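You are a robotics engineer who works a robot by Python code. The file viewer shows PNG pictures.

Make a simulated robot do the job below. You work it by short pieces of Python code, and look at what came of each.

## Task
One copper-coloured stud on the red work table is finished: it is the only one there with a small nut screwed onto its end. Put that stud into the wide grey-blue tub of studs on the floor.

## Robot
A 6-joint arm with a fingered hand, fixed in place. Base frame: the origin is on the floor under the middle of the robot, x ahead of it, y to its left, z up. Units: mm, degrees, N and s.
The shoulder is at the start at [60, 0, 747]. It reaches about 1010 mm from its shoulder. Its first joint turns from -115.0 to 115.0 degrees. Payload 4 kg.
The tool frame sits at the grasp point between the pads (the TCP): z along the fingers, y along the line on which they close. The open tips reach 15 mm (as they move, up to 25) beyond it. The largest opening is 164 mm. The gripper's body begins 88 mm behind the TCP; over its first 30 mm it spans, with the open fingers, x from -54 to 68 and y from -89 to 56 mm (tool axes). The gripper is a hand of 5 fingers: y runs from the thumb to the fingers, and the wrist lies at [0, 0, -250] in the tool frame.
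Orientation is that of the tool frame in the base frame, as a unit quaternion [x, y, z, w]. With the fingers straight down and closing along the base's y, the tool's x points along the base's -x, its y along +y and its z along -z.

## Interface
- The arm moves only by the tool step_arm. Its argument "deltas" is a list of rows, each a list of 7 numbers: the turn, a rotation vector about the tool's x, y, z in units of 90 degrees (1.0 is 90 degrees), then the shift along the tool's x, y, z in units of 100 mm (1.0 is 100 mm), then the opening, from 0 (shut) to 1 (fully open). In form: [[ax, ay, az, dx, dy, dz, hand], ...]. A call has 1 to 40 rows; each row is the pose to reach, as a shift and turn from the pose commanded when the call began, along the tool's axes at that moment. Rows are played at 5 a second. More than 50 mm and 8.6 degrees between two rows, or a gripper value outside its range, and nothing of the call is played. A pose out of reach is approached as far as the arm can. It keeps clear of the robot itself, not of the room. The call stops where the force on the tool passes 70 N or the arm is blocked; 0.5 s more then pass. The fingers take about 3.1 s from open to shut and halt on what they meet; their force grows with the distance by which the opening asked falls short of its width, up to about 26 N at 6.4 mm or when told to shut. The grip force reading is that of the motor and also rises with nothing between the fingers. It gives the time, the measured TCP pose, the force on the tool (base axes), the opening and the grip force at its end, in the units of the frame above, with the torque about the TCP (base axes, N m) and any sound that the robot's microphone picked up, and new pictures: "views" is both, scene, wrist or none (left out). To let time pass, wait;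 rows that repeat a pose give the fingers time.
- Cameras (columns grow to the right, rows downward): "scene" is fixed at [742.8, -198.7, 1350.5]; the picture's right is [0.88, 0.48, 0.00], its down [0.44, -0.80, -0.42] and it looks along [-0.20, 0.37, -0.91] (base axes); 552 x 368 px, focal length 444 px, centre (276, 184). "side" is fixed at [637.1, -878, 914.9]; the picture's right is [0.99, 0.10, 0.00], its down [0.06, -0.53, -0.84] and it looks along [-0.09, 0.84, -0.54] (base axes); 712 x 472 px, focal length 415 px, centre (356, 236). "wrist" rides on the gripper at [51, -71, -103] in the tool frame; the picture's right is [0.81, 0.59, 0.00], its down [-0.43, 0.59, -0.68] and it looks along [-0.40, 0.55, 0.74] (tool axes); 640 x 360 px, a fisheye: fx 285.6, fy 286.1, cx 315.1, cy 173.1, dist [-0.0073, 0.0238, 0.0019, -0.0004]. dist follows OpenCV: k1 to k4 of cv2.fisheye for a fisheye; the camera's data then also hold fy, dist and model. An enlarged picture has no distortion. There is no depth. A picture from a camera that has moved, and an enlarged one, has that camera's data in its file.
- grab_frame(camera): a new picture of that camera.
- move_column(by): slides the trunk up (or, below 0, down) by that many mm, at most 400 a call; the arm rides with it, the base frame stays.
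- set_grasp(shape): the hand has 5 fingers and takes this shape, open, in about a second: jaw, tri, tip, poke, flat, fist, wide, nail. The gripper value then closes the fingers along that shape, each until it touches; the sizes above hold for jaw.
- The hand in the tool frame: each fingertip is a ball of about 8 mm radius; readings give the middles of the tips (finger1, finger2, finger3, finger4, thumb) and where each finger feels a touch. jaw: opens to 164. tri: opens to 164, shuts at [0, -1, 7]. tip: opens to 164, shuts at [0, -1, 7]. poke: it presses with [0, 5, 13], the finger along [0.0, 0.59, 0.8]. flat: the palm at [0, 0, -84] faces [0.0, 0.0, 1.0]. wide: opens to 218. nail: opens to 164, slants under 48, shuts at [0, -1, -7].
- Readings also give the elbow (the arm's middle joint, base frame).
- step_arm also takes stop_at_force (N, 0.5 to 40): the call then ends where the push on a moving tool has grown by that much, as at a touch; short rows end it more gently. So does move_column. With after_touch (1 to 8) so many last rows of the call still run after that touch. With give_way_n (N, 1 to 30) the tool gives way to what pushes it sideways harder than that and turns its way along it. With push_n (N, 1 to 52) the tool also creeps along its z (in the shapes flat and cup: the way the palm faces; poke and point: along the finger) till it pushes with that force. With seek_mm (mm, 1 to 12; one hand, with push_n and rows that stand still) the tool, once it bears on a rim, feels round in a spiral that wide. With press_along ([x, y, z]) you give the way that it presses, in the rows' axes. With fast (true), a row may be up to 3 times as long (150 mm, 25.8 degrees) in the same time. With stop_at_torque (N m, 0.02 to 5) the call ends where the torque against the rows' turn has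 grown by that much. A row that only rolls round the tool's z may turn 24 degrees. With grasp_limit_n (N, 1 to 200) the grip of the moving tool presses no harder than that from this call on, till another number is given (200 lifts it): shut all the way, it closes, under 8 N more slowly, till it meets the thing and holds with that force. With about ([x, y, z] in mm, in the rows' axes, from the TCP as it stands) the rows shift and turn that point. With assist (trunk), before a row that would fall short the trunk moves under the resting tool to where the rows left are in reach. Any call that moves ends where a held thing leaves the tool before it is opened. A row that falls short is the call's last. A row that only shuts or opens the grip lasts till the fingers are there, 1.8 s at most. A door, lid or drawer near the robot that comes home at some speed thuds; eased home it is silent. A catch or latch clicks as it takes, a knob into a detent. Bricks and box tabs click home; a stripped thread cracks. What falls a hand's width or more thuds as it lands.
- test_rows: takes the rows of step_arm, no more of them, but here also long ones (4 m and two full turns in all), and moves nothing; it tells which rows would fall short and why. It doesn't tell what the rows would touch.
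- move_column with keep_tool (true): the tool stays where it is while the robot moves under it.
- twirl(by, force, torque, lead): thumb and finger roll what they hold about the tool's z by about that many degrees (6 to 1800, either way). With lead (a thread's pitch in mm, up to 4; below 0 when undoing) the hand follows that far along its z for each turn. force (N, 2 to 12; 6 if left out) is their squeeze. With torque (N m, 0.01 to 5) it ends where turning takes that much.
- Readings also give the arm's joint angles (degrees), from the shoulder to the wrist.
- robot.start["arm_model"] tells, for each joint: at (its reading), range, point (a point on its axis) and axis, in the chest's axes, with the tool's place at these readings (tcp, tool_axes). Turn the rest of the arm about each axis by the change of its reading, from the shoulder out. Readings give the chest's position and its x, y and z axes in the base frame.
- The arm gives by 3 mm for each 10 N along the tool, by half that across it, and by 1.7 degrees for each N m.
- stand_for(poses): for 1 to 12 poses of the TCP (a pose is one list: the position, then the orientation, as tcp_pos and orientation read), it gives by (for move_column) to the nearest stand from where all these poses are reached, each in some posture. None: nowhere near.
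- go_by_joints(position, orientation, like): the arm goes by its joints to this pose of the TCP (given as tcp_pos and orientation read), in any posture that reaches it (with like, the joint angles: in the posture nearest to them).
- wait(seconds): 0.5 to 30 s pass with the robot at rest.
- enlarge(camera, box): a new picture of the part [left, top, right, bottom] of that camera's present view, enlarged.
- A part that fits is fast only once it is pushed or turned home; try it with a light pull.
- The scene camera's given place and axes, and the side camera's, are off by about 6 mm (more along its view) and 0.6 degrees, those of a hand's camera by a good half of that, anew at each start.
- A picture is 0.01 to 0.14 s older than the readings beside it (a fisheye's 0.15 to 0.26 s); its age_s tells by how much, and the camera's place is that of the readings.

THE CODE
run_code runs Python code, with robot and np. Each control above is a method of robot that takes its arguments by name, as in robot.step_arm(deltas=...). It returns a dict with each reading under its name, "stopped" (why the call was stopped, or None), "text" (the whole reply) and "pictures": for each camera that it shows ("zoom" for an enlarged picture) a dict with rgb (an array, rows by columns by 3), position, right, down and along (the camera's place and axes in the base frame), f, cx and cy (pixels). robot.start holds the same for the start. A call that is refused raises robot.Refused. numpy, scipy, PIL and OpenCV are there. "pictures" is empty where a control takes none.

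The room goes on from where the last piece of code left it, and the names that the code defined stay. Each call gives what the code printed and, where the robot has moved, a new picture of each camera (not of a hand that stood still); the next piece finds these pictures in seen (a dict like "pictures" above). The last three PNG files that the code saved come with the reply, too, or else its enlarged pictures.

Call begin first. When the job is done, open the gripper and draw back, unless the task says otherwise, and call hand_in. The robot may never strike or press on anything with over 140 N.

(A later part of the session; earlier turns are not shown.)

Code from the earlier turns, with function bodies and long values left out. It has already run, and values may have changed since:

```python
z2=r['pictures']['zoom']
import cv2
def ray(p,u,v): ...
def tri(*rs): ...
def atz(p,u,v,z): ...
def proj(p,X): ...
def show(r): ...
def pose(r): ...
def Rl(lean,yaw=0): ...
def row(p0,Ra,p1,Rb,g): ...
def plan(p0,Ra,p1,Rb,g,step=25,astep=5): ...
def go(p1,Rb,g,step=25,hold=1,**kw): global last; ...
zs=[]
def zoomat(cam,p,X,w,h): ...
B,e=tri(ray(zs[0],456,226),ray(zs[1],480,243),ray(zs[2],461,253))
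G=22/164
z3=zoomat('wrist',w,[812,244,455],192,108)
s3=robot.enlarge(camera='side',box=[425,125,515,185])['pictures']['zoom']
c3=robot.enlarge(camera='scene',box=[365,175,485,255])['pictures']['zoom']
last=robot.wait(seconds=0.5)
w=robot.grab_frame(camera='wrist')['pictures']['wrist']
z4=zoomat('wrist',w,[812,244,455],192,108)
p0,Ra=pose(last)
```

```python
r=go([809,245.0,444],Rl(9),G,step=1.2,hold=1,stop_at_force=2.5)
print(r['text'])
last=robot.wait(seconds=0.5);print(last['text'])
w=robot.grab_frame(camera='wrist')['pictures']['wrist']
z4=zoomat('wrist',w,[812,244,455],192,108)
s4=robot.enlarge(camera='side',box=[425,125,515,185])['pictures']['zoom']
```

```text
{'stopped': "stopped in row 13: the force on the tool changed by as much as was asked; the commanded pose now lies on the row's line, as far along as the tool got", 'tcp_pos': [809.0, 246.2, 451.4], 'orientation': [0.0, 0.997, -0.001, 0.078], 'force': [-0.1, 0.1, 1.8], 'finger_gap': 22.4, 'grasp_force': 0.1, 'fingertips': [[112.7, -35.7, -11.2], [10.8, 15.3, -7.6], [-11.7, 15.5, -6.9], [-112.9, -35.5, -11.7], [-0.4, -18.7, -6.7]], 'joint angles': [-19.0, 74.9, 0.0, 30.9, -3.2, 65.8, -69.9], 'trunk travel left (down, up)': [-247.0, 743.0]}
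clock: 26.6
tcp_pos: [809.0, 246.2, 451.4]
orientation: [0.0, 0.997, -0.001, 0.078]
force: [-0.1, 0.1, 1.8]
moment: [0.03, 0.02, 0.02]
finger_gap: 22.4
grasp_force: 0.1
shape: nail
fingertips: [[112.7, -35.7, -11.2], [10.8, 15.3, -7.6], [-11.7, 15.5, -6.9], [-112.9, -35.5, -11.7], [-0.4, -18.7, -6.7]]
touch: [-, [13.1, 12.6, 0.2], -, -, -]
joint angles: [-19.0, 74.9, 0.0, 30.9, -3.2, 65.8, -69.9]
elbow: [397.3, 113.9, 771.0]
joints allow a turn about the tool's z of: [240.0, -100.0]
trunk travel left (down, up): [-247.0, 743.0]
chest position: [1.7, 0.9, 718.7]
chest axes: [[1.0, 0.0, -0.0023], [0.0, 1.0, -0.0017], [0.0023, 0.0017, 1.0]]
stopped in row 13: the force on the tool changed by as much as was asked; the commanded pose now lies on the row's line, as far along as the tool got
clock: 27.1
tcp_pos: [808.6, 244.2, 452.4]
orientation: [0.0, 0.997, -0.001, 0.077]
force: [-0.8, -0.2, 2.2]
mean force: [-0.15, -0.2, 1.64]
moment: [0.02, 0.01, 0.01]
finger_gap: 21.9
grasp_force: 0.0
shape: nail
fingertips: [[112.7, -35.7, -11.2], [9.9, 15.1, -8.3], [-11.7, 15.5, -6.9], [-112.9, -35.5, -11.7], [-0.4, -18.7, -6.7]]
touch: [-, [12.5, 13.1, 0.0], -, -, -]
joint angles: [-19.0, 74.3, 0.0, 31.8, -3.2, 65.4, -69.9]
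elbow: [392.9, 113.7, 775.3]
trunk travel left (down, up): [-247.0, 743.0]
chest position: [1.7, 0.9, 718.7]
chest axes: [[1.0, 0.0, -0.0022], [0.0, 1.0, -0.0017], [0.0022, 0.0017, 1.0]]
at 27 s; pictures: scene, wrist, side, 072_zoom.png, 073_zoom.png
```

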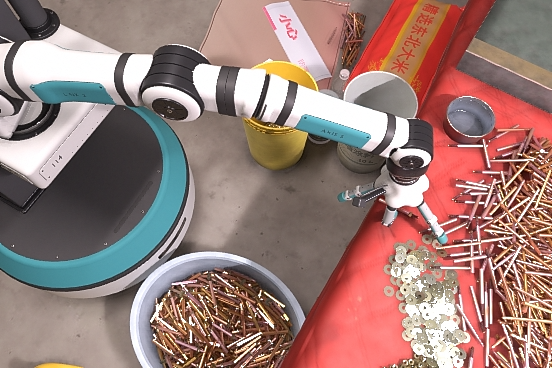

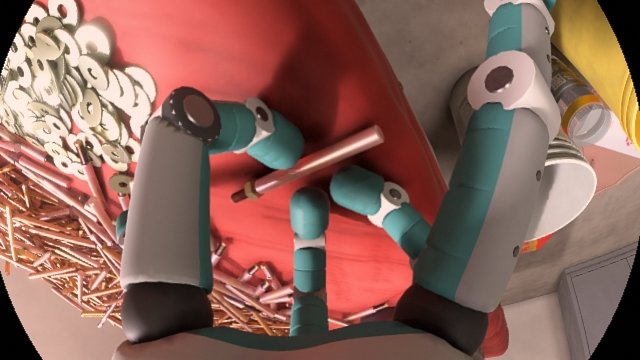

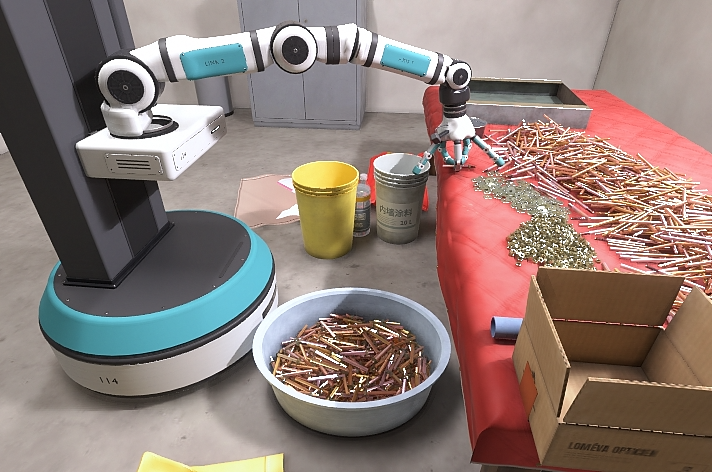

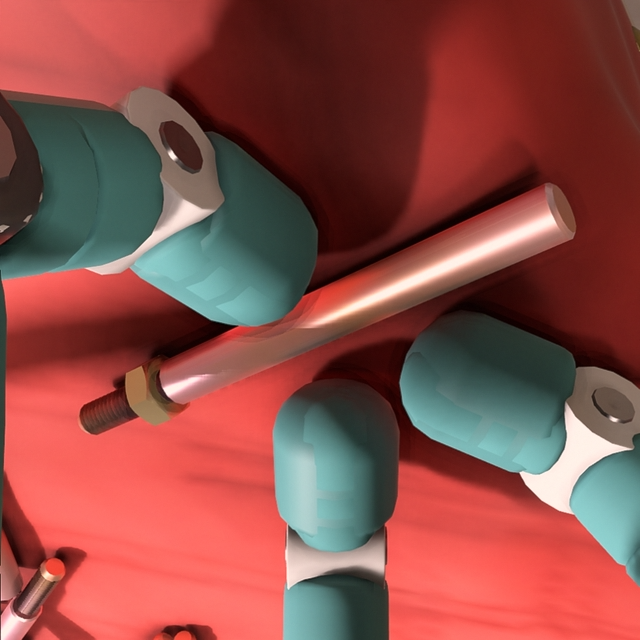

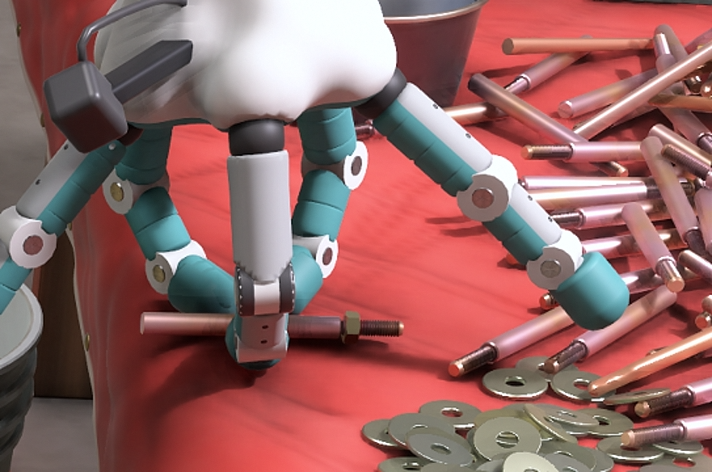

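```python
r=robot.step_arm(deltas=[[0,0,0,0,0,0,G]]*6,push_n=3);print(r['text'])
r=robot.step_arm(deltas=[[0,0,0,0,0,0,0]]*12,push_n=3,grasp_limit_n=5);print(r['text']);last=r
w=robot.grab_frame(camera='wrist')['pictures']['wrist']
z4=zoomat('wrist',w,[812,244,455],192,108)
s4=robot.enlarge(camera='side',box=[425,125,515,185])['pictures']['zoom']
```

```text
clock: 28.5
tcp_pos: [808.8, 244.3, 452.0]
orientation: [0.0, 0.997, -0.001, 0.078]
force: [-0.2, -0.2, 3.5]
mean force: [0.08, 0.02, 2.13]
moment: [0.03, 0.06, -0.02]
finger_gap: 22.6
grasp_force: 0.0
shape: nail
fingertips: [[112.7, -35.7, -11.2], [11.2, 15.7, -7.9], [-11.7, 15.5, -6.9], [-112.9, -35.5, -11.7], [-0.4, -18.7, -6.7]]
touch: [-, [12.6, 12.2, -0.1], -, -, -]
joint angles: [-19.0, 74.4, 0.0, 31.7, -3.2, 65.4, -69.9]
elbow: [392.9, 113.7, 775.3]
joints allow a turn about the tool's z of: [240.0, -100.0]
trunk travel left (down, up): [-247.0, 743.0]
chest position: [1.7, 0.9, 718.7]
chest axes: [[1.0, 0.0, -0.0022], [0.0, 1.0, -0.0017], [0.0022, 0.0017, 1.0]]
clock: 31.9
tcp_pos: [808.1, 245.1, 450.0]
orientation: [0.0, 0.997, 0.002, 0.08]
force: [0.8, -0.9, 2.0]
mean force: [0.19, -0.42, 2.75]
moment: [0.0, -0.01, -0.03]
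finger_gap: 5.5
grasp_force: 4.6
shape: nail
fingertips: [[93.7, -31.2, 3.4], [7.3, 8.6, -7.7], [-7.0, 9.6, -6.7], [-93.2, -31.0, 2.3], [0.7, -9.4, -7.9]]
touch: [-, [5.4, 5.9, -4.7], [-5.2, 3.5, -3.4], -, [-0.8, -5.8, -5.7]]
joint angles: [-18.9, 73.8, 0.0, 32.9, -3.1, 64.4, -69.9]
elbow: [390.6, 111.6, 778.5]
joints allow a turn about the tool's z of: [240.0, -100.0]
trunk travel left (down, up): [-247.0, 743.0]
chest position: [1.6, 0.9, 718.7]
chest axes: [[1.0, 0.0, -0.0021], [0.0, 1.0, -0.0017], [0.0021, 0.0017, 1.0]]
at 32 s; pictures: scene, wrist, side, 078_zoom.png, 079_zoom.png
```

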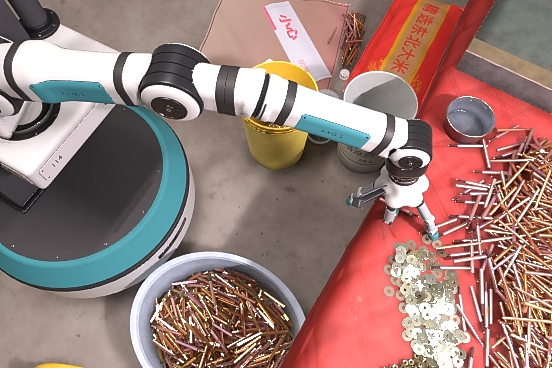

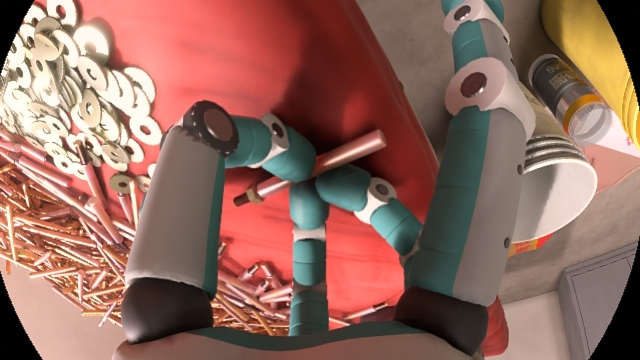

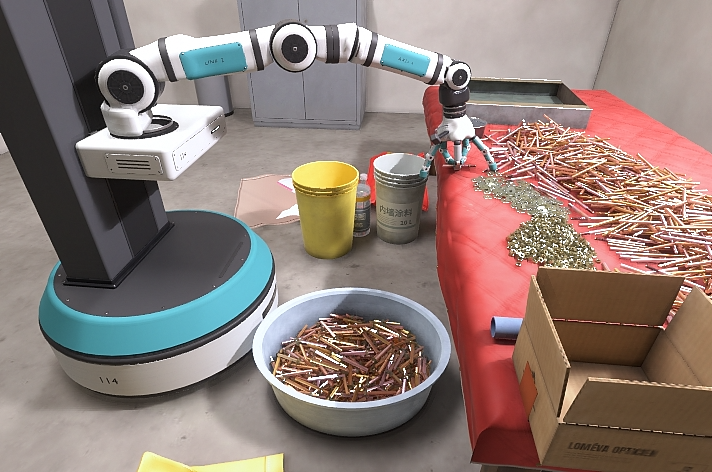

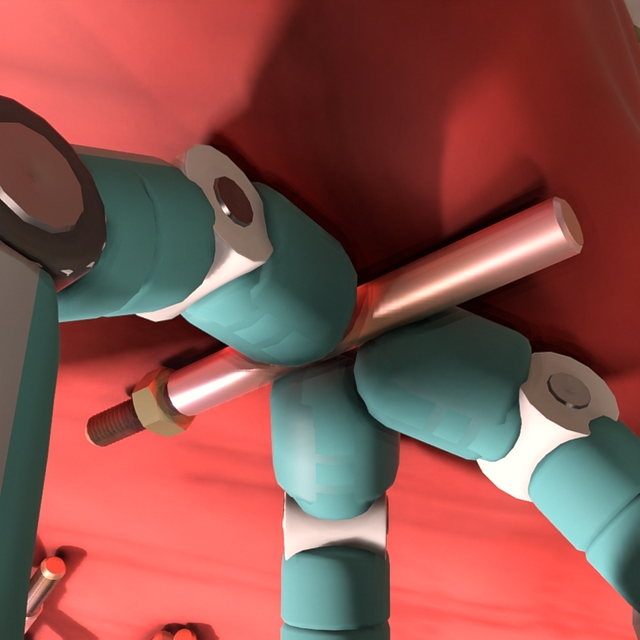

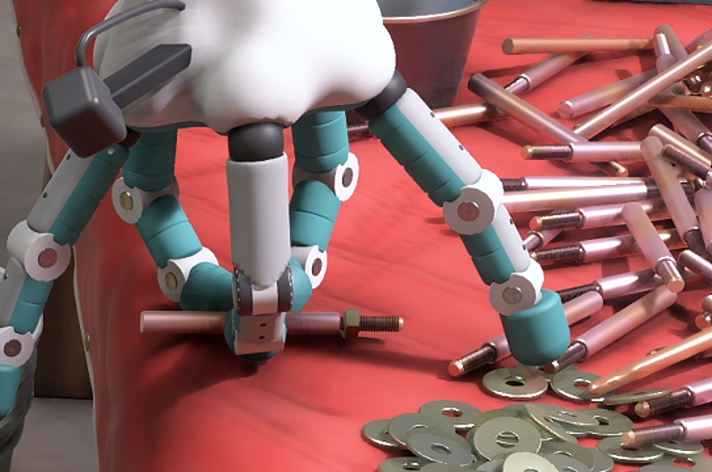

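```python
p0,Ra=pose(last)
r=go(p0+[0,0,20],Ra,0,step=4,hold=3);print(r['text'])
w=robot.grab_frame(camera='wrist')['pictures']['wrist']
z4=zoomat('wrist',w,np.array(last['tcp_pos'])+[3,0,3],192,108)
s4=robot.enlarge(camera='side',box=[425,125,515,185])['pictures']['zoom']
```

```text
{'stopped': None, 'tcp_pos': [808.7, 244.2, 469.6], 'orientation': [0.0, 0.997, 0.001, 0.08], 'force': [0.1, -0.3, -1.2], 'finger_gap': 5.3, 'grasp_force': 5.2, 'fingertips': [[93.7, -31.2, 3.4], [7.3, 8.6, -7.7], [-7.0, 9.6, -6.7], [-93.2, -31.0, 2.3], [0.7, -9.4, -7.9]], 'joint angles': [-18.9, 72.1, 0.0, 33.4, -3.1, 65.7, -70.0], 'trunk travel left (down, up)': [-247.0, 743.0]}
clock: 33.6
tcp_pos: [808.7, 244.2, 469.6]
orientation: [0.0, 0.997, 0.001, 0.08]
force: [0.1, -0.3, -1.2]
mean force: [-0.03, -0.12, -0.25]
moment: [0.03, 0.02, 0.0]
finger_gap: 5.3
grasp_force: 5.2
shape: nail
fingertips: [[93.7, -31.2, 3.4], [7.3, 8.6, -7.7], [-7.0, 9.6, -6.7], [-93.2, -31.0, 2.3], [0.7, -9.4, -7.9]]
touch: [-, [4.4, 4.4, -5.1], [-4.6, 4.7, -3.2], -, [0.3, -5.2, -3.6]]
joint angles: [-18.9, 72.1, 0.0, 33.4, -3.1, 65.7, -70.0]
elbow: [386.6, 112.3, 792.6]
joints allow a turn about the tool's z of: [240.0, -100.0]
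trunk travel left (down, up): [-247.0, 743.0]
chest position: [1.9, 1.0, 718.7]
chest axes: [[1.0, 0.0, -0.0025], [0.0, 1.0, -0.0018], [0.0025, 0.0018, 1.0]]
at 34 s; pictures: scene, wrist, side, 083_zoom.png, 084_zoom.png
```

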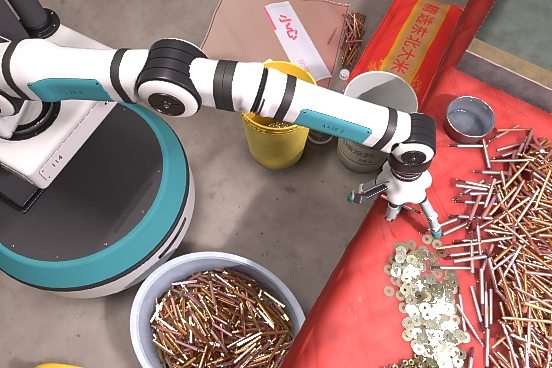

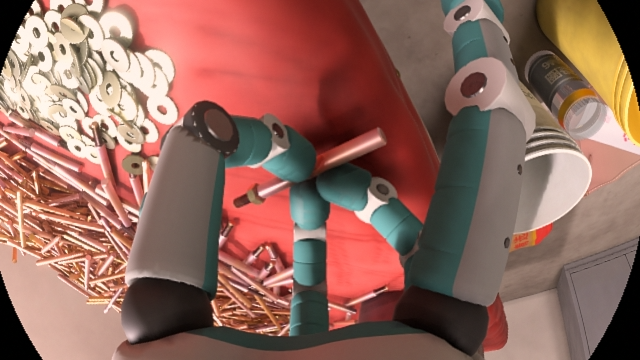

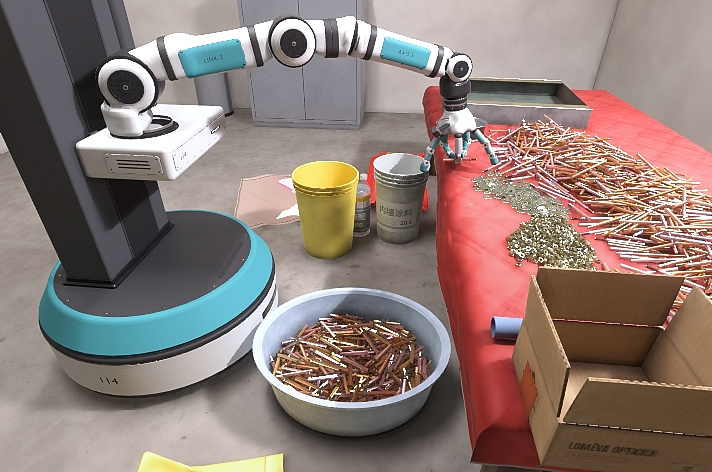

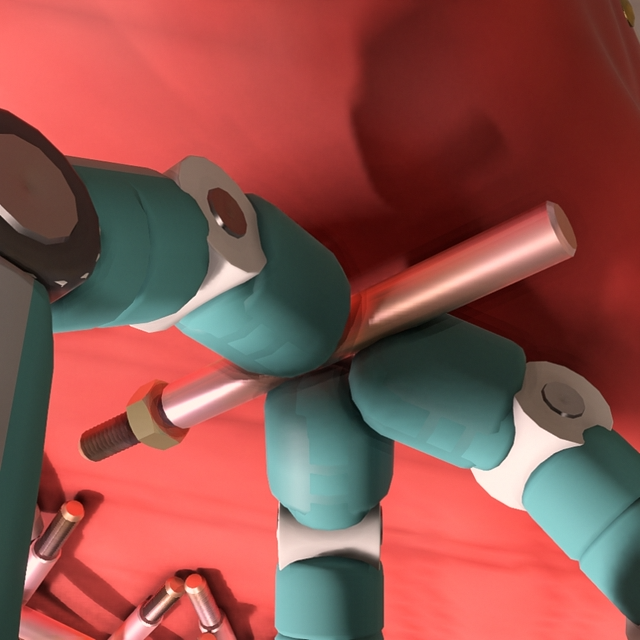

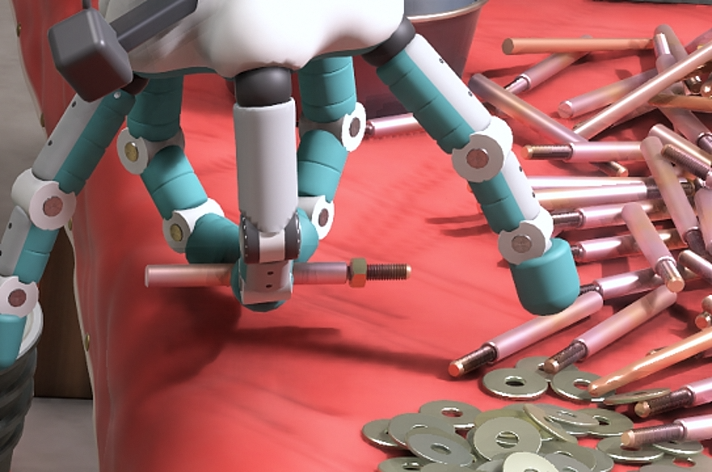

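```python
r=go([800,244,505],Rl(9),0,step=7,hold=2)
last=robot.wait(seconds=2);print(last['text'])
w=robot.grab_frame(camera='wrist')['pictures']['wrist']
z5=zoomat('wrist',w,np.array(last['tcp_pos'])+[3,0,3],192,108)
ts=robot.enlarge(camera='side',box=[235,280,475,440])['pictures']['zoom']
tc=robot.enlarge(camera='scene',box=[125,245,310,368])['pictures']['zoom']
```

```text
{'stopped': None, 'tcp_pos': [801.4, 244.1, 504.3], 'orientation': [0.0, 0.997, -0.001, 0.077], 'force': [0.8, -0.1, -0.2], 'finger_gap': 5.3, 'grasp_force': 4.3, 'fingertips': [[93.7, -31.2, 3.4], [7.3, 8.6, -7.7], [-7.0, 9.6, -6.7], [-93.2, -31.0, 2.3], [0.7, -9.4, -7.9]], 'joint angles': [-19.2, 67.6, 0.0, 36.7, -3.2, 67.3, -69.8], 'trunk travel left (down, up)': [-247.0, 743.0]}
clock: 37.3
tcp_pos: [801.4, 244.1, 504.2]
orientation: [0.0, 0.997, -0.001, 0.077]
force: [0.5, -0.3, -0.2]
mean force: [-0.12, 0.06, -0.3]
moment: [0.03, 0.04, -0.03]
finger_gap: 5.4
grasp_force: 5.0
shape: nail
fingertips: [[93.7, -31.2, 3.4], [7.3, 8.6, -7.7], [-7.0, 9.6, -6.7], [-93.2, -31.0, 2.3], [0.0, -9.6, -6.8]]
touch: [-, [5.1, 3.9, -3.7], [-5.4, 3.0, -2.9], -, [-0.3, -5.6, -4.2]]
joint angles: [-19.2, 67.6, 0.0, 36.7, -3.2, 67.3, -69.8]
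elbow: [382.1, 113.9, 818.7]
trunk travel left (down, up): [-247.0, 743.0]
chest position: [1.8, 1.0, 718.7]
chest axes: [[1.0, 0.0, -0.0024], [0.0, 1.0, -0.0018], [0.0024, 0.0018, 1.0]]
at 37 s; pictures: scene, wrist, side, 089_zoom.png, 090_zoom.png, 091_zoom.png
```

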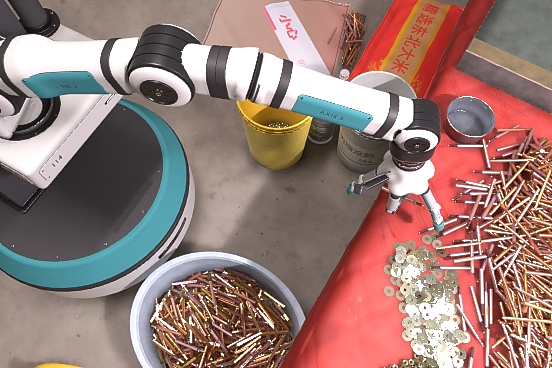

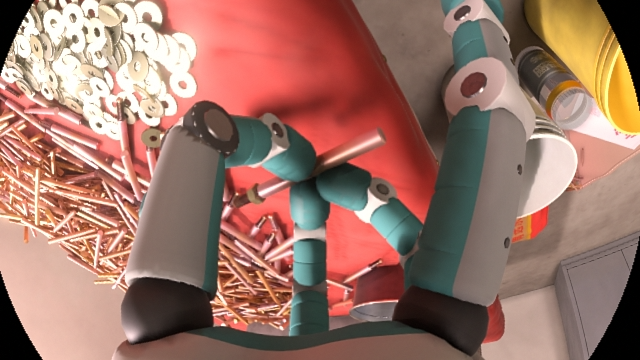

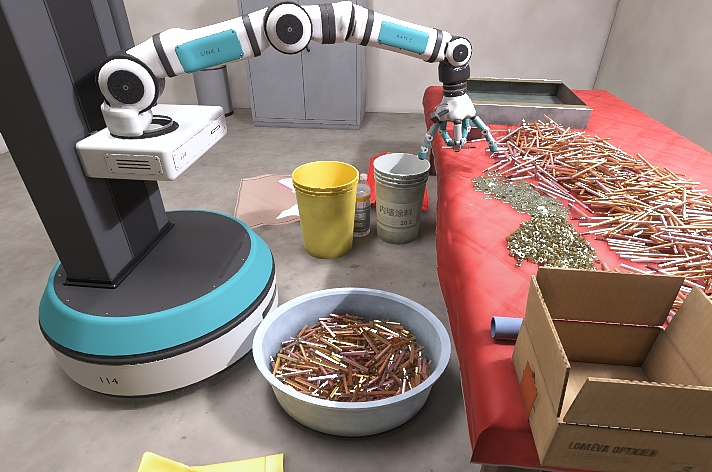

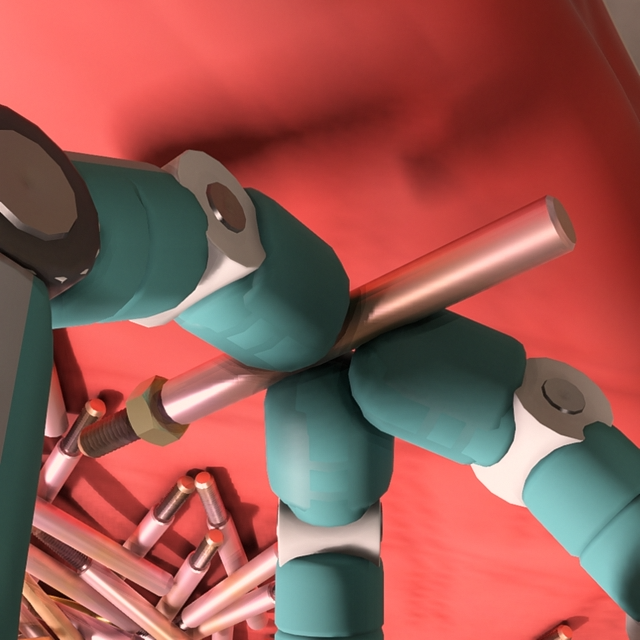

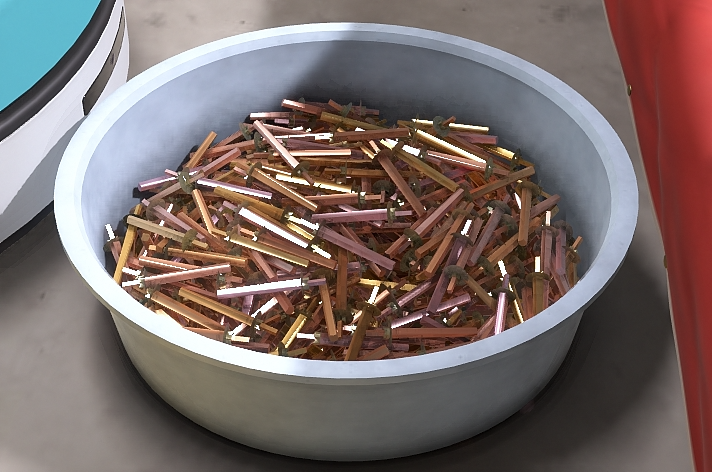

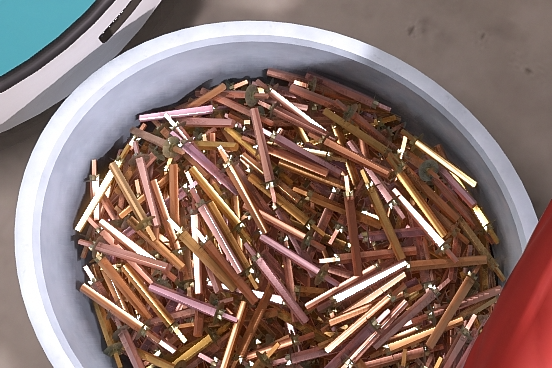

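```python
from scipy.optimize import least_squares
ps=[(54,205),(80,122),(180,52),(350,22),(500,52),(600,112),(639,200),(600,294),(480,360),(340,379),(200,353),(100,297)]
pc=[(15,230),(35,146),(120,55),(250,20),(380,52),(470,112),(535,215),(28,315)]
def res(x):
    return [np.linalg.norm(atz(p,u,v,x[2])[:2]-x[:2])-x[3] for p,L in ((ts,ps),(tc,pc)) for u,v in L]
f=least_squares(res,[555,-200,180,230]);print(f.x,f.fun)
C=f.x[:2]
p0,Ra=pose(last)
t=robot.test_rows(deltas=[row(p0,Ra,[620,200,505],Rl(9),0),row(p0,Ra,[C[0],C[1],450],Rl(3),0),row(p0,Ra,[C[0],C[1],250],Rl(0),0),row(p0,Ra,[C[0],C[1],80],Rl(0),0)]);print(t['text'])
def smooth(p1,Rb,g,n,**kw):
    global last
    p0,Ra=pose(last);rv=(Ra.inv()*Rb).as_rotvec(degrees=True);d=Ra.inv().apply(np.array(p1,float)-p0)
    ss=[(1-np.cos(np.pi*i/n))/2 for i in range(1,n+1)]
    last=robot.step_arm(deltas=[[*(rv*s/90),*(d*s/100),g] for s in ss],**kw);show(last);return last
r=smooth([620,170,505],Rl(6),0,20)
if not r['stopped'] and r['finger_gap']>4:
    r=smooth([C[0],C[1],420],Rl(2),0,34)
print(r['text'])
```

```text
[ 547.1 -159.8  161.2  219.4] [ 13.2  12.9 -10.6 -31.5 -13.7  16.   24.1  12.6 -10.9 -21.7 -17.5  -0.7
   6.3  19.6  18.1   0.8 -11.9  -3.4  11.  -12.7]
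every row is in reach
fingertips at the last pose, as now bent (base frame): [[453.0, -189.0, 77.0], [540.0, -149.0, 88.0], [554.0, -149.0, 87.0], [640.0, -189.0, 77.0], [547.0, -168.0, 87.0]]
{'stopped': None, 'tcp_pos': [618.8, 169.3, 506.7], 'orientation': [-0.001, 0.999, 0.001, 0.05], 'force': [-0.9, -1.0, -1.1], 'finger_gap': 5.4, 'grasp_force': 5.0, 'fingertips': [[93.7, -31.2, 3.4], [7.3, 8.6, -7.7], [-7.0, 9.6, -6.7], [-93.2, -31.0, 2.3], [0.0, -9.6, -6.8]], 'joint angles': [-17.6, 33.6, 0.0, 97.2, -2.2, 43.5, -70.9], 'trunk travel left (down, up)': [-247.0, 743.0]}
{'stopped': None, 'tcp_pos': [546.1, -158.4, 419.4], 'orientation': [0.0, 1.0, 0.0, 0.02], 'force': [0.5, 0.4, 0.2], 'finger_gap': 5.3, 'grasp_force': 5.0, 'fingertips': [[93.7, -31.2, 3.4], [7.4, 8.7, -8.4], [-7.0, 9.6, -6.7], [-93.2, -31.0, 2.3], [0.0, -9.6, -6.8]], 'joint angles': [18.5, 36.2, 0.0, 109.2, 1.6, 32.3, -109.8], 'trunk travel left (down, up)': [-247.0, 743.0]}
clock: 48.7
tcp_pos: [546.1, -158.4, 419.4]
orientation: [0.0, 1.0, 0.0, 0.02]
force: [0.5, 0.4, 0.2]
moment: [0.01, -0.02, 0.01]
finger_gap: 5.3
grasp_force: 5.0
shape: nail
fingertips: [[93.7, -31.2, 3.4], [7.4, 8.7, -8.4], [-7.0, 9.6, -6.7], [-93.2, -31.0, 2.3], [0.0, -9.6, -6.8]]
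touch: [-, [5.3, 3.9, -3.4], [-4.7, 4.4, -3.3], -, [0.0, -4.5, -3.6]]
joint angles: [18.5, 36.2, 0.0, 109.2, 1.6, 32.3, -109.8]
elbow: [286.8, -76.4, 978.0]
joints allow a turn about the tool's z of: [280.0, -60.0]
trunk travel left (down, up): [-247.0, 743.0]
chest position: [1.7, 0.2, 717.9]
chest axes: [[1.0, 0.0, -0.0016], [0.0, 1.0, -0.0002], [0.0016, 0.0002, 1.0]]
at 49 s; pictures: scene, wrist, side
```

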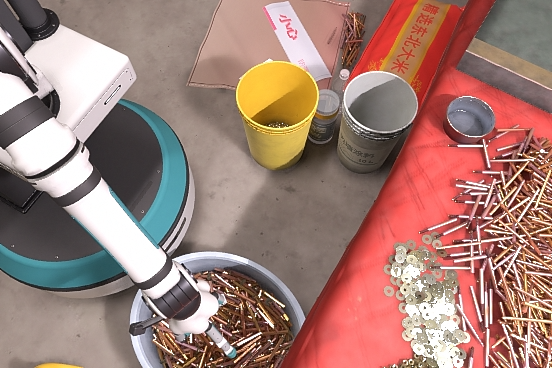

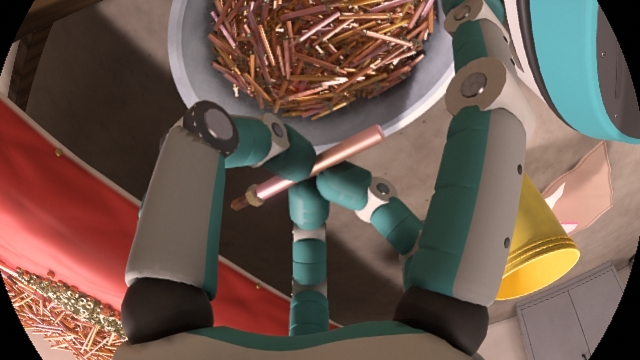

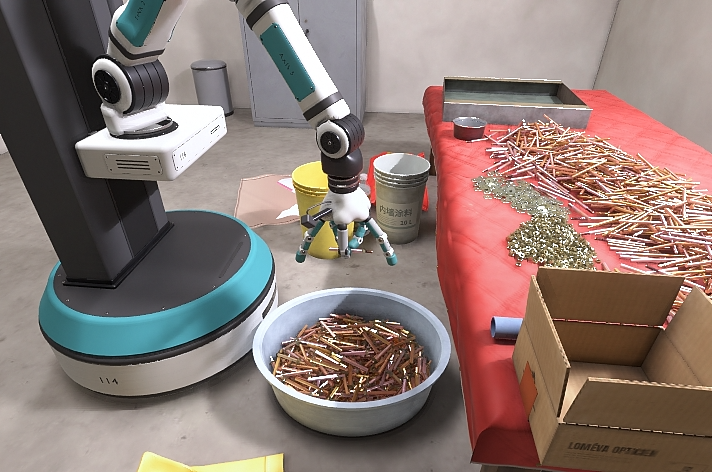

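```python
r=smooth([C[0]+20,C[1]-20,235],Rl(0),0,20)
last=robot.wait(seconds=0.5)
wa=robot.grab_frame(camera='wrist')['pictures']['wrist']
za=zoomat('wrist',wa,[C[0],C[1],100],240,135)
r=smooth([C[0]-10,C[1],230],Rl(0),0,8)
last=robot.wait(seconds=0.5)
wb=robot.grab_frame(camera='wrist')['pictures']['wrist']
zb=zoomat('wrist',wb,[C[0],C[1],100],240,135)
def stereo(a,b):
    s=cv2.SIFT_create(3000)
    ka,da=s.detectAndCompute(cv2.cvtColor(a['rgb'],cv2.COLOR_RGB2GRAY),None)
    kb,db=s.detectAndCompute(cv2.cvtColor(b['rgb'],cv2.COLOR_RGB2GRAY),None)
    out=[]
    for m,n in cv2.BFMatcher().knnMatch(da,db,k=2):
        if m.distance<0.7*n.distance:
            try: X,e=tri(ray(a,*ka[m.queryIdx].pt),ray(b,*kb[m.trainIdx].pt))
            except: continue
            if max(e)<1.2 and 0<X[2]<200: out.append(X)
    return np.array(out)
P=stereo(za,zb);print(len(P))
for x in range(450,660,40):
    print(x,[ (lambda s: (int(np.median(s)),int(np.percentile(s,90))) if len(s)>2 else None)(P[(abs(P[:,0]-x)<20)&(abs(P[:,1]-y)<20),2]) for y in range(-240,-60,40)])
```

```text
{'stopped': None, 'tcp_pos': [568.9, -179.5, 234.7], 'orientation': [-0.001, 1.0, -0.001, 0.001], 'force': [0.2, -0.5, 0.2], 'finger_gap': 5.0, 'grasp_force': 5.5, 'fingertips': [[93.7, -31.2, 3.4], [7.1, 8.7, -7.7], [-7.0, 9.6, -6.7], [-93.2, -31.0, 2.3], [0.0, -9.6, -6.8]], 'joint angles': [19.4, 64.2, 0.0, 91.2, 0.0, 24.3, -109.5], 'trunk travel left (down, up)': [-247.0, 743.0]}
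{'stopped': None, 'tcp_pos': [535.2, -159.0, 230.1], 'orientation': [0.003, 1.0, 0.001, -0.002], 'force': [0.2, 0.6, -0.2], 'finger_gap': 5.0, 'grasp_force': 5.3, 'fingertips': [[93.7, -31.2, 3.4], [7.1, 8.7, -7.7], [-7.0, 9.6, -6.7], [-93.2, -31.0, 2.3], [0.0, -9.6, -6.8]], 'joint angles': [18.6, 62.2, 0.0, 98.2, 0.5, 19.6, -108.7], 'trunk travel left (down, up)': [-247.0, 743.0]}
122
450 [None, (100, 105), (97, 103), None, None]
490 [(84, 89), (95, 101), (94, 99), (98, 107), None]
530 [(94, 98), (98, 103), (96, 104), (103, 108), None]
570 [(96, 97), None, (96, 97), None, None]
610 [None, None, None, None, None]
650 [None, None, None, None, None]
at 57 s; pictures: scene, wrist, side, 100_zoom.png, 104_zoom.png
```

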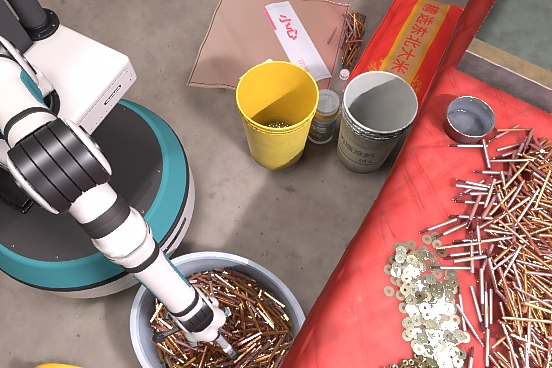

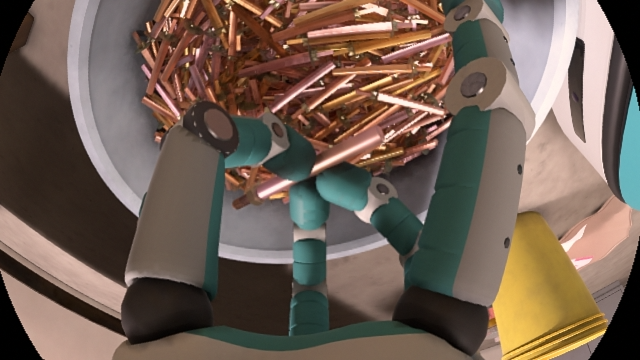

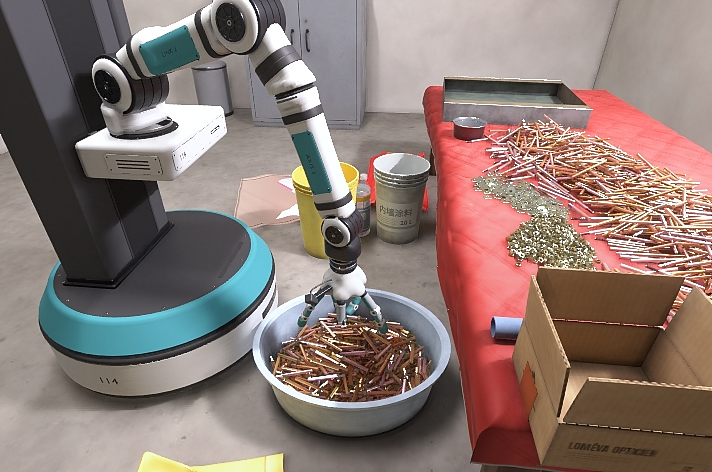

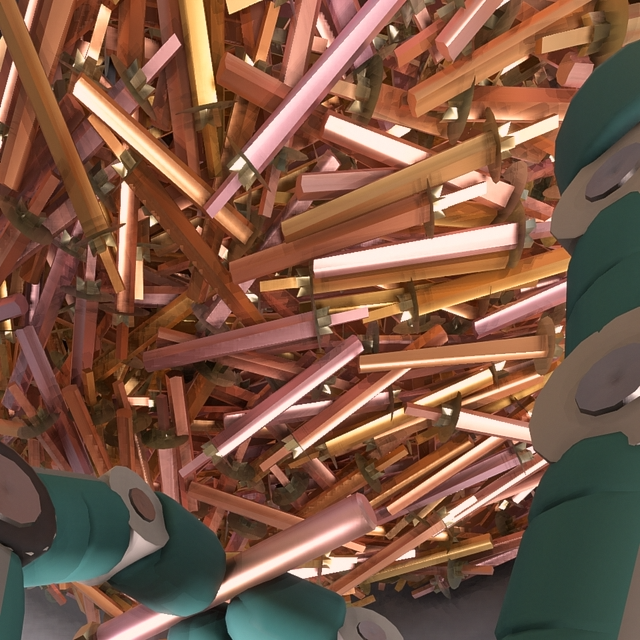

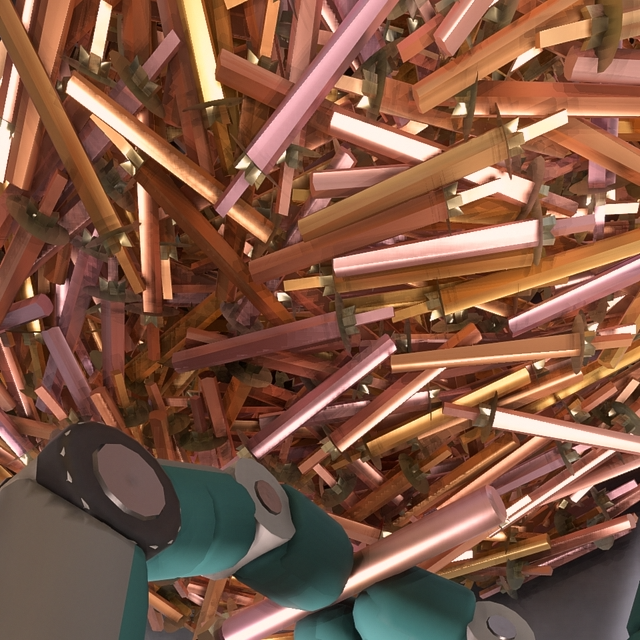

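```python
r=smooth([C[0],C[1],140],Rl(0),0,14,stop_at_force=6)
if not r['stopped']:
    r=go([C[0],C[1],98],Rl(0),0,step=1.6,hold=1,stop_at_force=2)
print(r['text'])
w=robot.grab_frame(camera='wrist')['pictures']['wrist']
z6=zoomat('wrist',w,np.array(last['tcp_pos'])+[3,0,3],192,108)
s6=robot.enlarge(camera='side',box=[290,300,410,380])['pictures']['zoom']
```

```text
{'stopped': None, 'tcp_pos': [548.7, -160.0, 138.9], 'orientation': [0.003, 1.0, 0.001, -0.002], 'force': [-0.3, -0.6, -0.9], 'finger_gap': 5.0, 'grasp_force': 4.3, 'fingertips': [[93.7, -31.2, 3.4], [7.1, 8.7, -7.7], [-7.0, 9.6, -6.7], [-93.2, -31.0, 2.3], [0.0, -9.6, -6.8]], 'joint angles': [18.2, 76.5, 0.0, 85.5, 0.5, 18.0, -108.4], 'trunk travel left (down, up)': [-247.0, 743.0]}
{'stopped': "stopped in row 25: the force on the tool changed by as much as was asked; the commanded pose now lies on the row's line, as far along as the tool got", 'tcp_pos': [547.3, -159.3, 105.5], 'orientation': [-0.002, 1.0, 0.0, 0.001], 'force': [-0.2, -0.1, 0.9], 'finger_gap': 5.3, 'grasp_force': 5.0, 'fingertips': [[93.7, -31.2, 3.4], [7.1, 8.7, -7.7], [-7.0, 9.6, -6.7], [-93.1, -31.7, 1.3], [-0.3, -10.3, -7.7]], 'joint angles': [18.2, 81.9, 0.0, 81.0, 0.4, 16.8, -108.8], 'trunk travel left (down, up)': [-247.0, 743.0]}
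clock: 66.6
tcp_pos: [547.3, -159.3, 105.5]
orientation: [-0.002, 1.0, 0.0, 0.001]
force: [-0.2, -0.1, 0.9]
moment: [0.02, -0.04, 0.01]
finger_gap: 5.3
grasp_force: 5.0
shape: nail
fingertips: [[93.7, -31.2, 3.4], [7.1, 8.7, -7.7], [-7.0, 9.6, -6.7], [-93.1, -31.7, 1.3], [-0.3, -10.3, -7.7]]
touch: [-, [5.0, 5.1, -4.5], [-4.8, 3.5, -3.6], -, [-0.2, -5.0, -3.7]]
joint angles: [18.2, 81.9, 0.0, 81.0, 0.4, 16.8, -108.8]
elbow: [396.3, -112.7, 730.2]
joints allow a turn about the tool's z of: [280.0, -60.0]
trunk travel left (down, up): [-247.0, 743.0]
chest position: [2.0, 0.2, 717.8]
chest axes: [[1.0, 0.0, -0.0019], [0.0, 1.0, -0.0001], [0.0019, 0.0001, 1.0]]
stopped in row 25: the force on the tool changed by as much as was asked; the commanded pose now lies on the row's line, as far along as the tool got
at 67 s; pictures: scene, wrist, side, 109_zoom.png, 110_zoom.png
```

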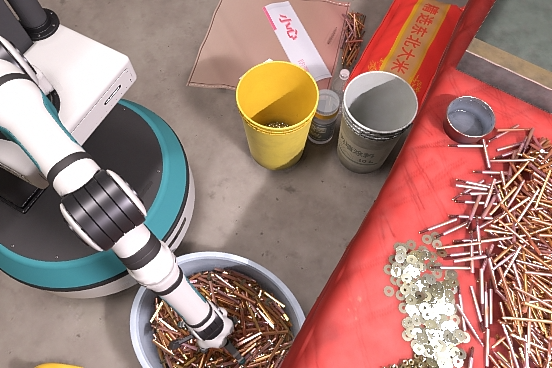

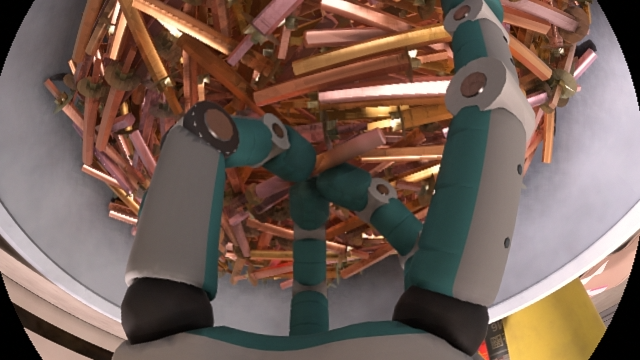

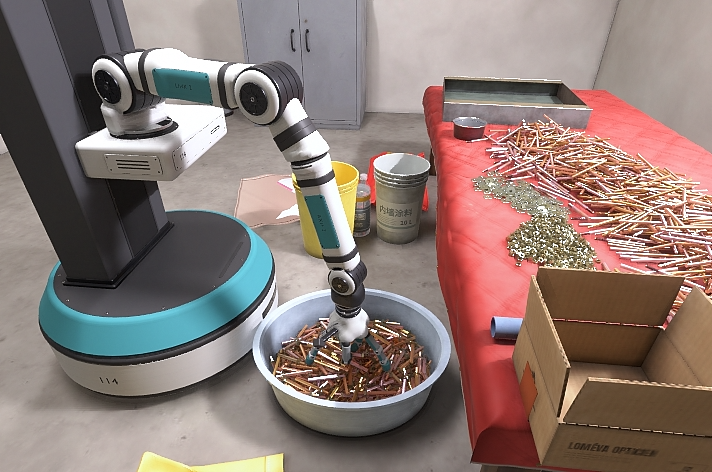

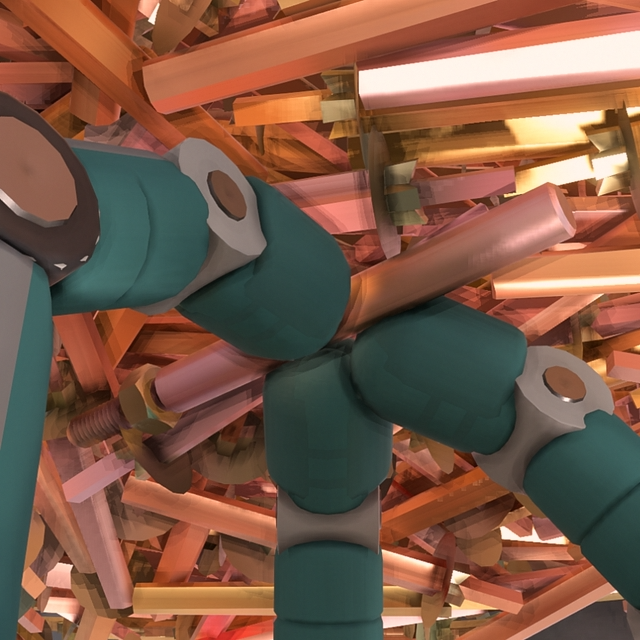

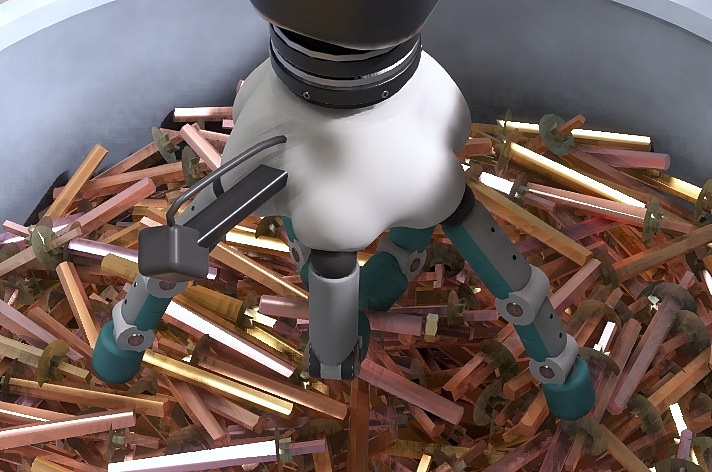

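```python
G=32/164
r=robot.step_arm(deltas=[[0,0,0,0,0,0,10/164]]*3+[[0,0,0,0,0,0,G]]*5);print(r['text']);last=r
w=robot.grab_frame(camera='wrist')['pictures']['wrist']
z7=zoomat('wrist',w,np.array(last['tcp_pos'])+[3,0,-3],240,135)
r=smooth([C[0],C[1]+10,190],Rl(0),G,12)
last=robot.wait(seconds=1);print(last['text'])
w=robot.grab_frame(camera='wrist')['pictures']['wrist']
z8=zoomat('wrist',w,[C[0],C[1],98],192,108)
s8=robot.enlarge(camera='side',box=[290,300,410,380])['pictures']['zoom']
```

```text
clock: 72.2
tcp_pos: [547.4, -159.3, 105.8]
orientation: [-0.002, 1.0, 0.001, 0.001]
force: [0.1, -0.1, 1.1]
mean force: [0.08, -0.15, 0.56]
moment: [0.08, -0.01, 0.01]
finger_gap: 32.7
grasp_force: 0.0
shape: nail
fingertips: [[113.2, -36.8, -10.7], [13.9, 19.2, -7.7], [-15.2, 21.1, -7.4], [-113.3, -36.4, -11.0], [0.8, -24.1, -7.5]]
joint angles: [18.2, 81.9, 0.0, 80.9, 0.5, 16.9, -109.0]
elbow: [396.3, -112.7, 730.2]
joints allow a turn about the tool's z of: [280.0, -60.0]
trunk travel left (down, up): [-247.0, 743.0]
chest position: [1.9, 0.2, 717.9]
chest axes: [[1.0, 0.0, -0.0019], [0.0, 1.0, -0.0001], [0.0019, 0.0001, 1.0]]
{'stopped': None, 'tcp_pos': [546.0, -150.3, 187.1], 'orientation': [-0.002, 1.0, 0.0, 0.0], 'force': [-1.1, 0.0, 0.6], 'finger_gap': 32.0, 'grasp_force': 0.0, 'fingertips': [[113.2, -36.8, -10.7], [13.9, 19.2, -7.7], [-14.1, 19.4, -7.4], [-113.3, -36.4, -11.0], [0.8, -24.1, -7.5]], 'joint angles': [17.2, 68.8, 0.0, 92.8, 0.3, 18.2, -107.8], 'trunk travel left (down, up)': [-247.0, 743.0]}
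clock: 76.2
tcp_pos: [546.1, -150.3, 187.0]
orientation: [-0.002, 1.0, 0.0, 0.001]
force: [-0.2, -0.6, -0.4]
mean force: [-0.24, -0.12, -0.1]
moment: [-0.01, -0.01, 0.01]
finger_gap: 32.0
grasp_force: 0.0
shape: nail
fingertips: [[113.2, -36.8, -10.7], [13.9, 19.2, -7.7], [-14.1, 19.4, -7.4], [-113.3, -36.4, -11.0], [0.8, -24.1, -7.5]]
joint angles: [17.2, 68.8, 0.0, 92.8, 0.3, 18.2, -107.8]
elbow: [386.8, -102.0, 810.3]
trunk travel left (down, up): [-247.0, 743.0]
chest position: [2.0, 0.2, 717.9]
chest axes: [[1.0, 0.0, -0.0019], [0.0, 1.0, -0.0001], [0.0019, 0.0001, 1.0]]
at 76 s; pictures: scene, wrist, side, 114_zoom.png, 118_zoom.png, 119_zoom.png
```

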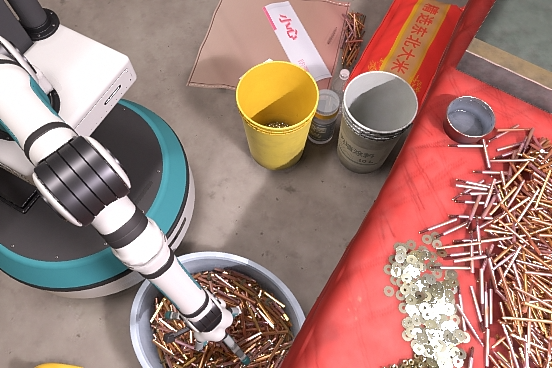

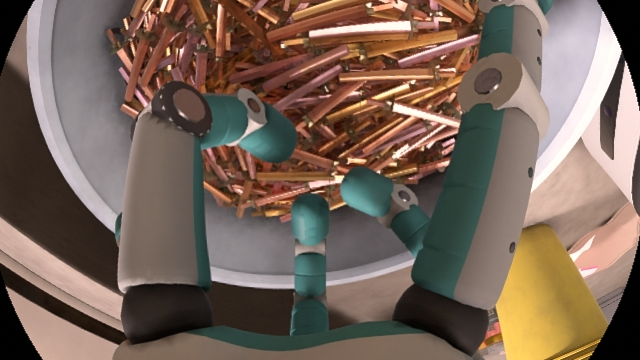

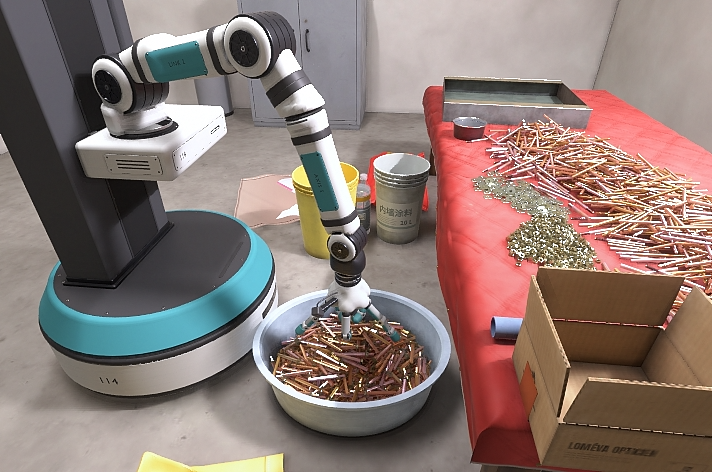

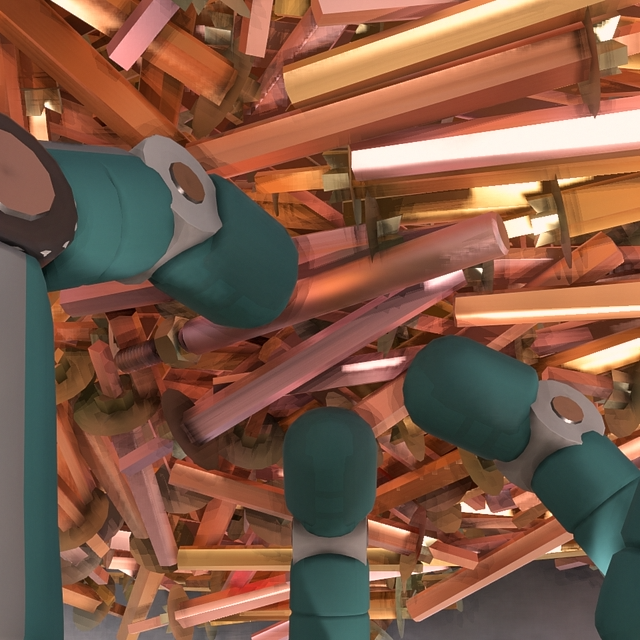

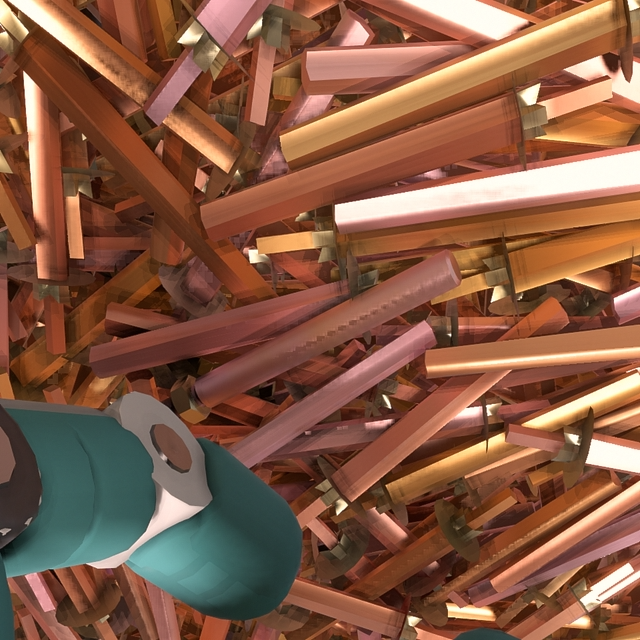

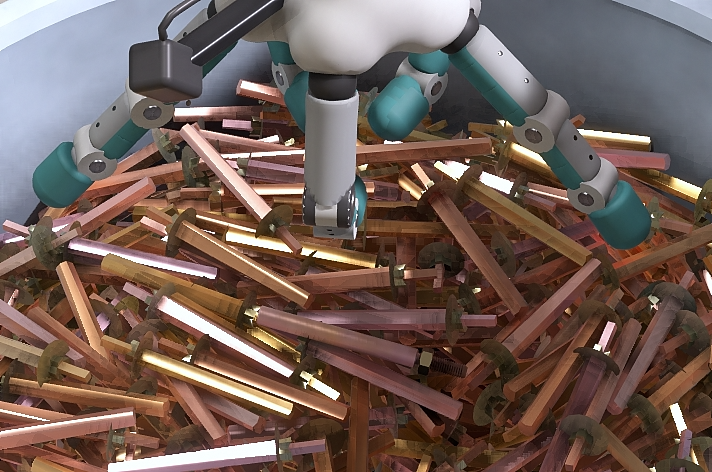

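```python
r=smooth([C[0]-10,C[1]+10,480],Rl(0),G,20)
r=smooth([480,120,640],Rl(0),1.0,22)
last=robot.wait(seconds=1.5);print(last['text'])
a=robot.enlarge(camera='side',box=[300,320,405,390])
b=robot.enlarge(camera='scene',box=[400,120,552,260])
c=robot.enlarge(camera='side',box=[425,125,515,185])
```

```text
{'stopped': None, 'tcp_pos': [538.1, -148.2, 480.1], 'orientation': [-0.002, 1.0, 0.0, 0.001], 'force': [0.2, -0.8, 0.0], 'finger_gap': 32.0, 'grasp_force': 0.0, 'fingertips': [[113.2, -36.8, -10.7], [13.9, 19.2, -7.7], [-14.1, 19.4, -7.4], [-113.3, -36.4, -11.0], [0.8, -24.1, -7.5]], 'joint angles': [17.4, 28.6, 0.0, 110.2, 0.1, 41.0, -107.8], 'trunk travel left (down, up)': [-247.0, 743.0]}
{'stopped': None, 'tcp_pos': [480.5, 119.2, 639.0], 'orientation': [0.001, 1.0, -0.001, 0.002], 'force': [0.9, 0.0, 0.1], 'finger_gap': 163.4, 'grasp_force': 0.1, 'fingertips': [[113.2, -36.8, -10.7], [52.7, 73.6, 7.4], [-53.3, 72.6, 7.3], [-113.3, -36.4, -11.0], [0.8, -90.3, 6.5]], 'joint angles': [-15.9, 5.0, 0.0, 116.3, -0.1, 58.6, -74.0], 'trunk travel left (down, up)': [-247.0, 743.0]}
clock: 87.7
tcp_pos: [480.5, 119.2, 639.0]
orientation: [0.001, 1.0, -0.001, 0.002]
force: [-0.1, 0.1, -0.3]
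mean force: [-0.09, 0.03, 0.08]
moment: [0.01, 0.0, -0.02]
finger_gap: 163.4
grasp_force: 0.1
shape: nail
fingertips: [[113.2, -36.8, -10.7], [52.7, 73.6, 7.4], [-53.3, 72.6, 7.3], [-113.3, -36.4, -11.0], [0.8, -90.3, 6.5]]
joint angles: [-15.9, 5.0, 0.0, 116.3, -0.1, 58.6, -74.0]
elbow: [127.6, 18.1, 1065.9]
trunk travel left (down, up): [-247.0, 743.0]
chest position: [0.5, 1.0, 717.6]
chest axes: [[1.0, 0.0, -0.0009], [0.0, 1.0, -0.0012], [0.0009, 0.0012, 1.0]]
at 88 s; pictures: scene, wrist, side, 124_zoom.png, 125_zoom.png, 126_zoom.png
```

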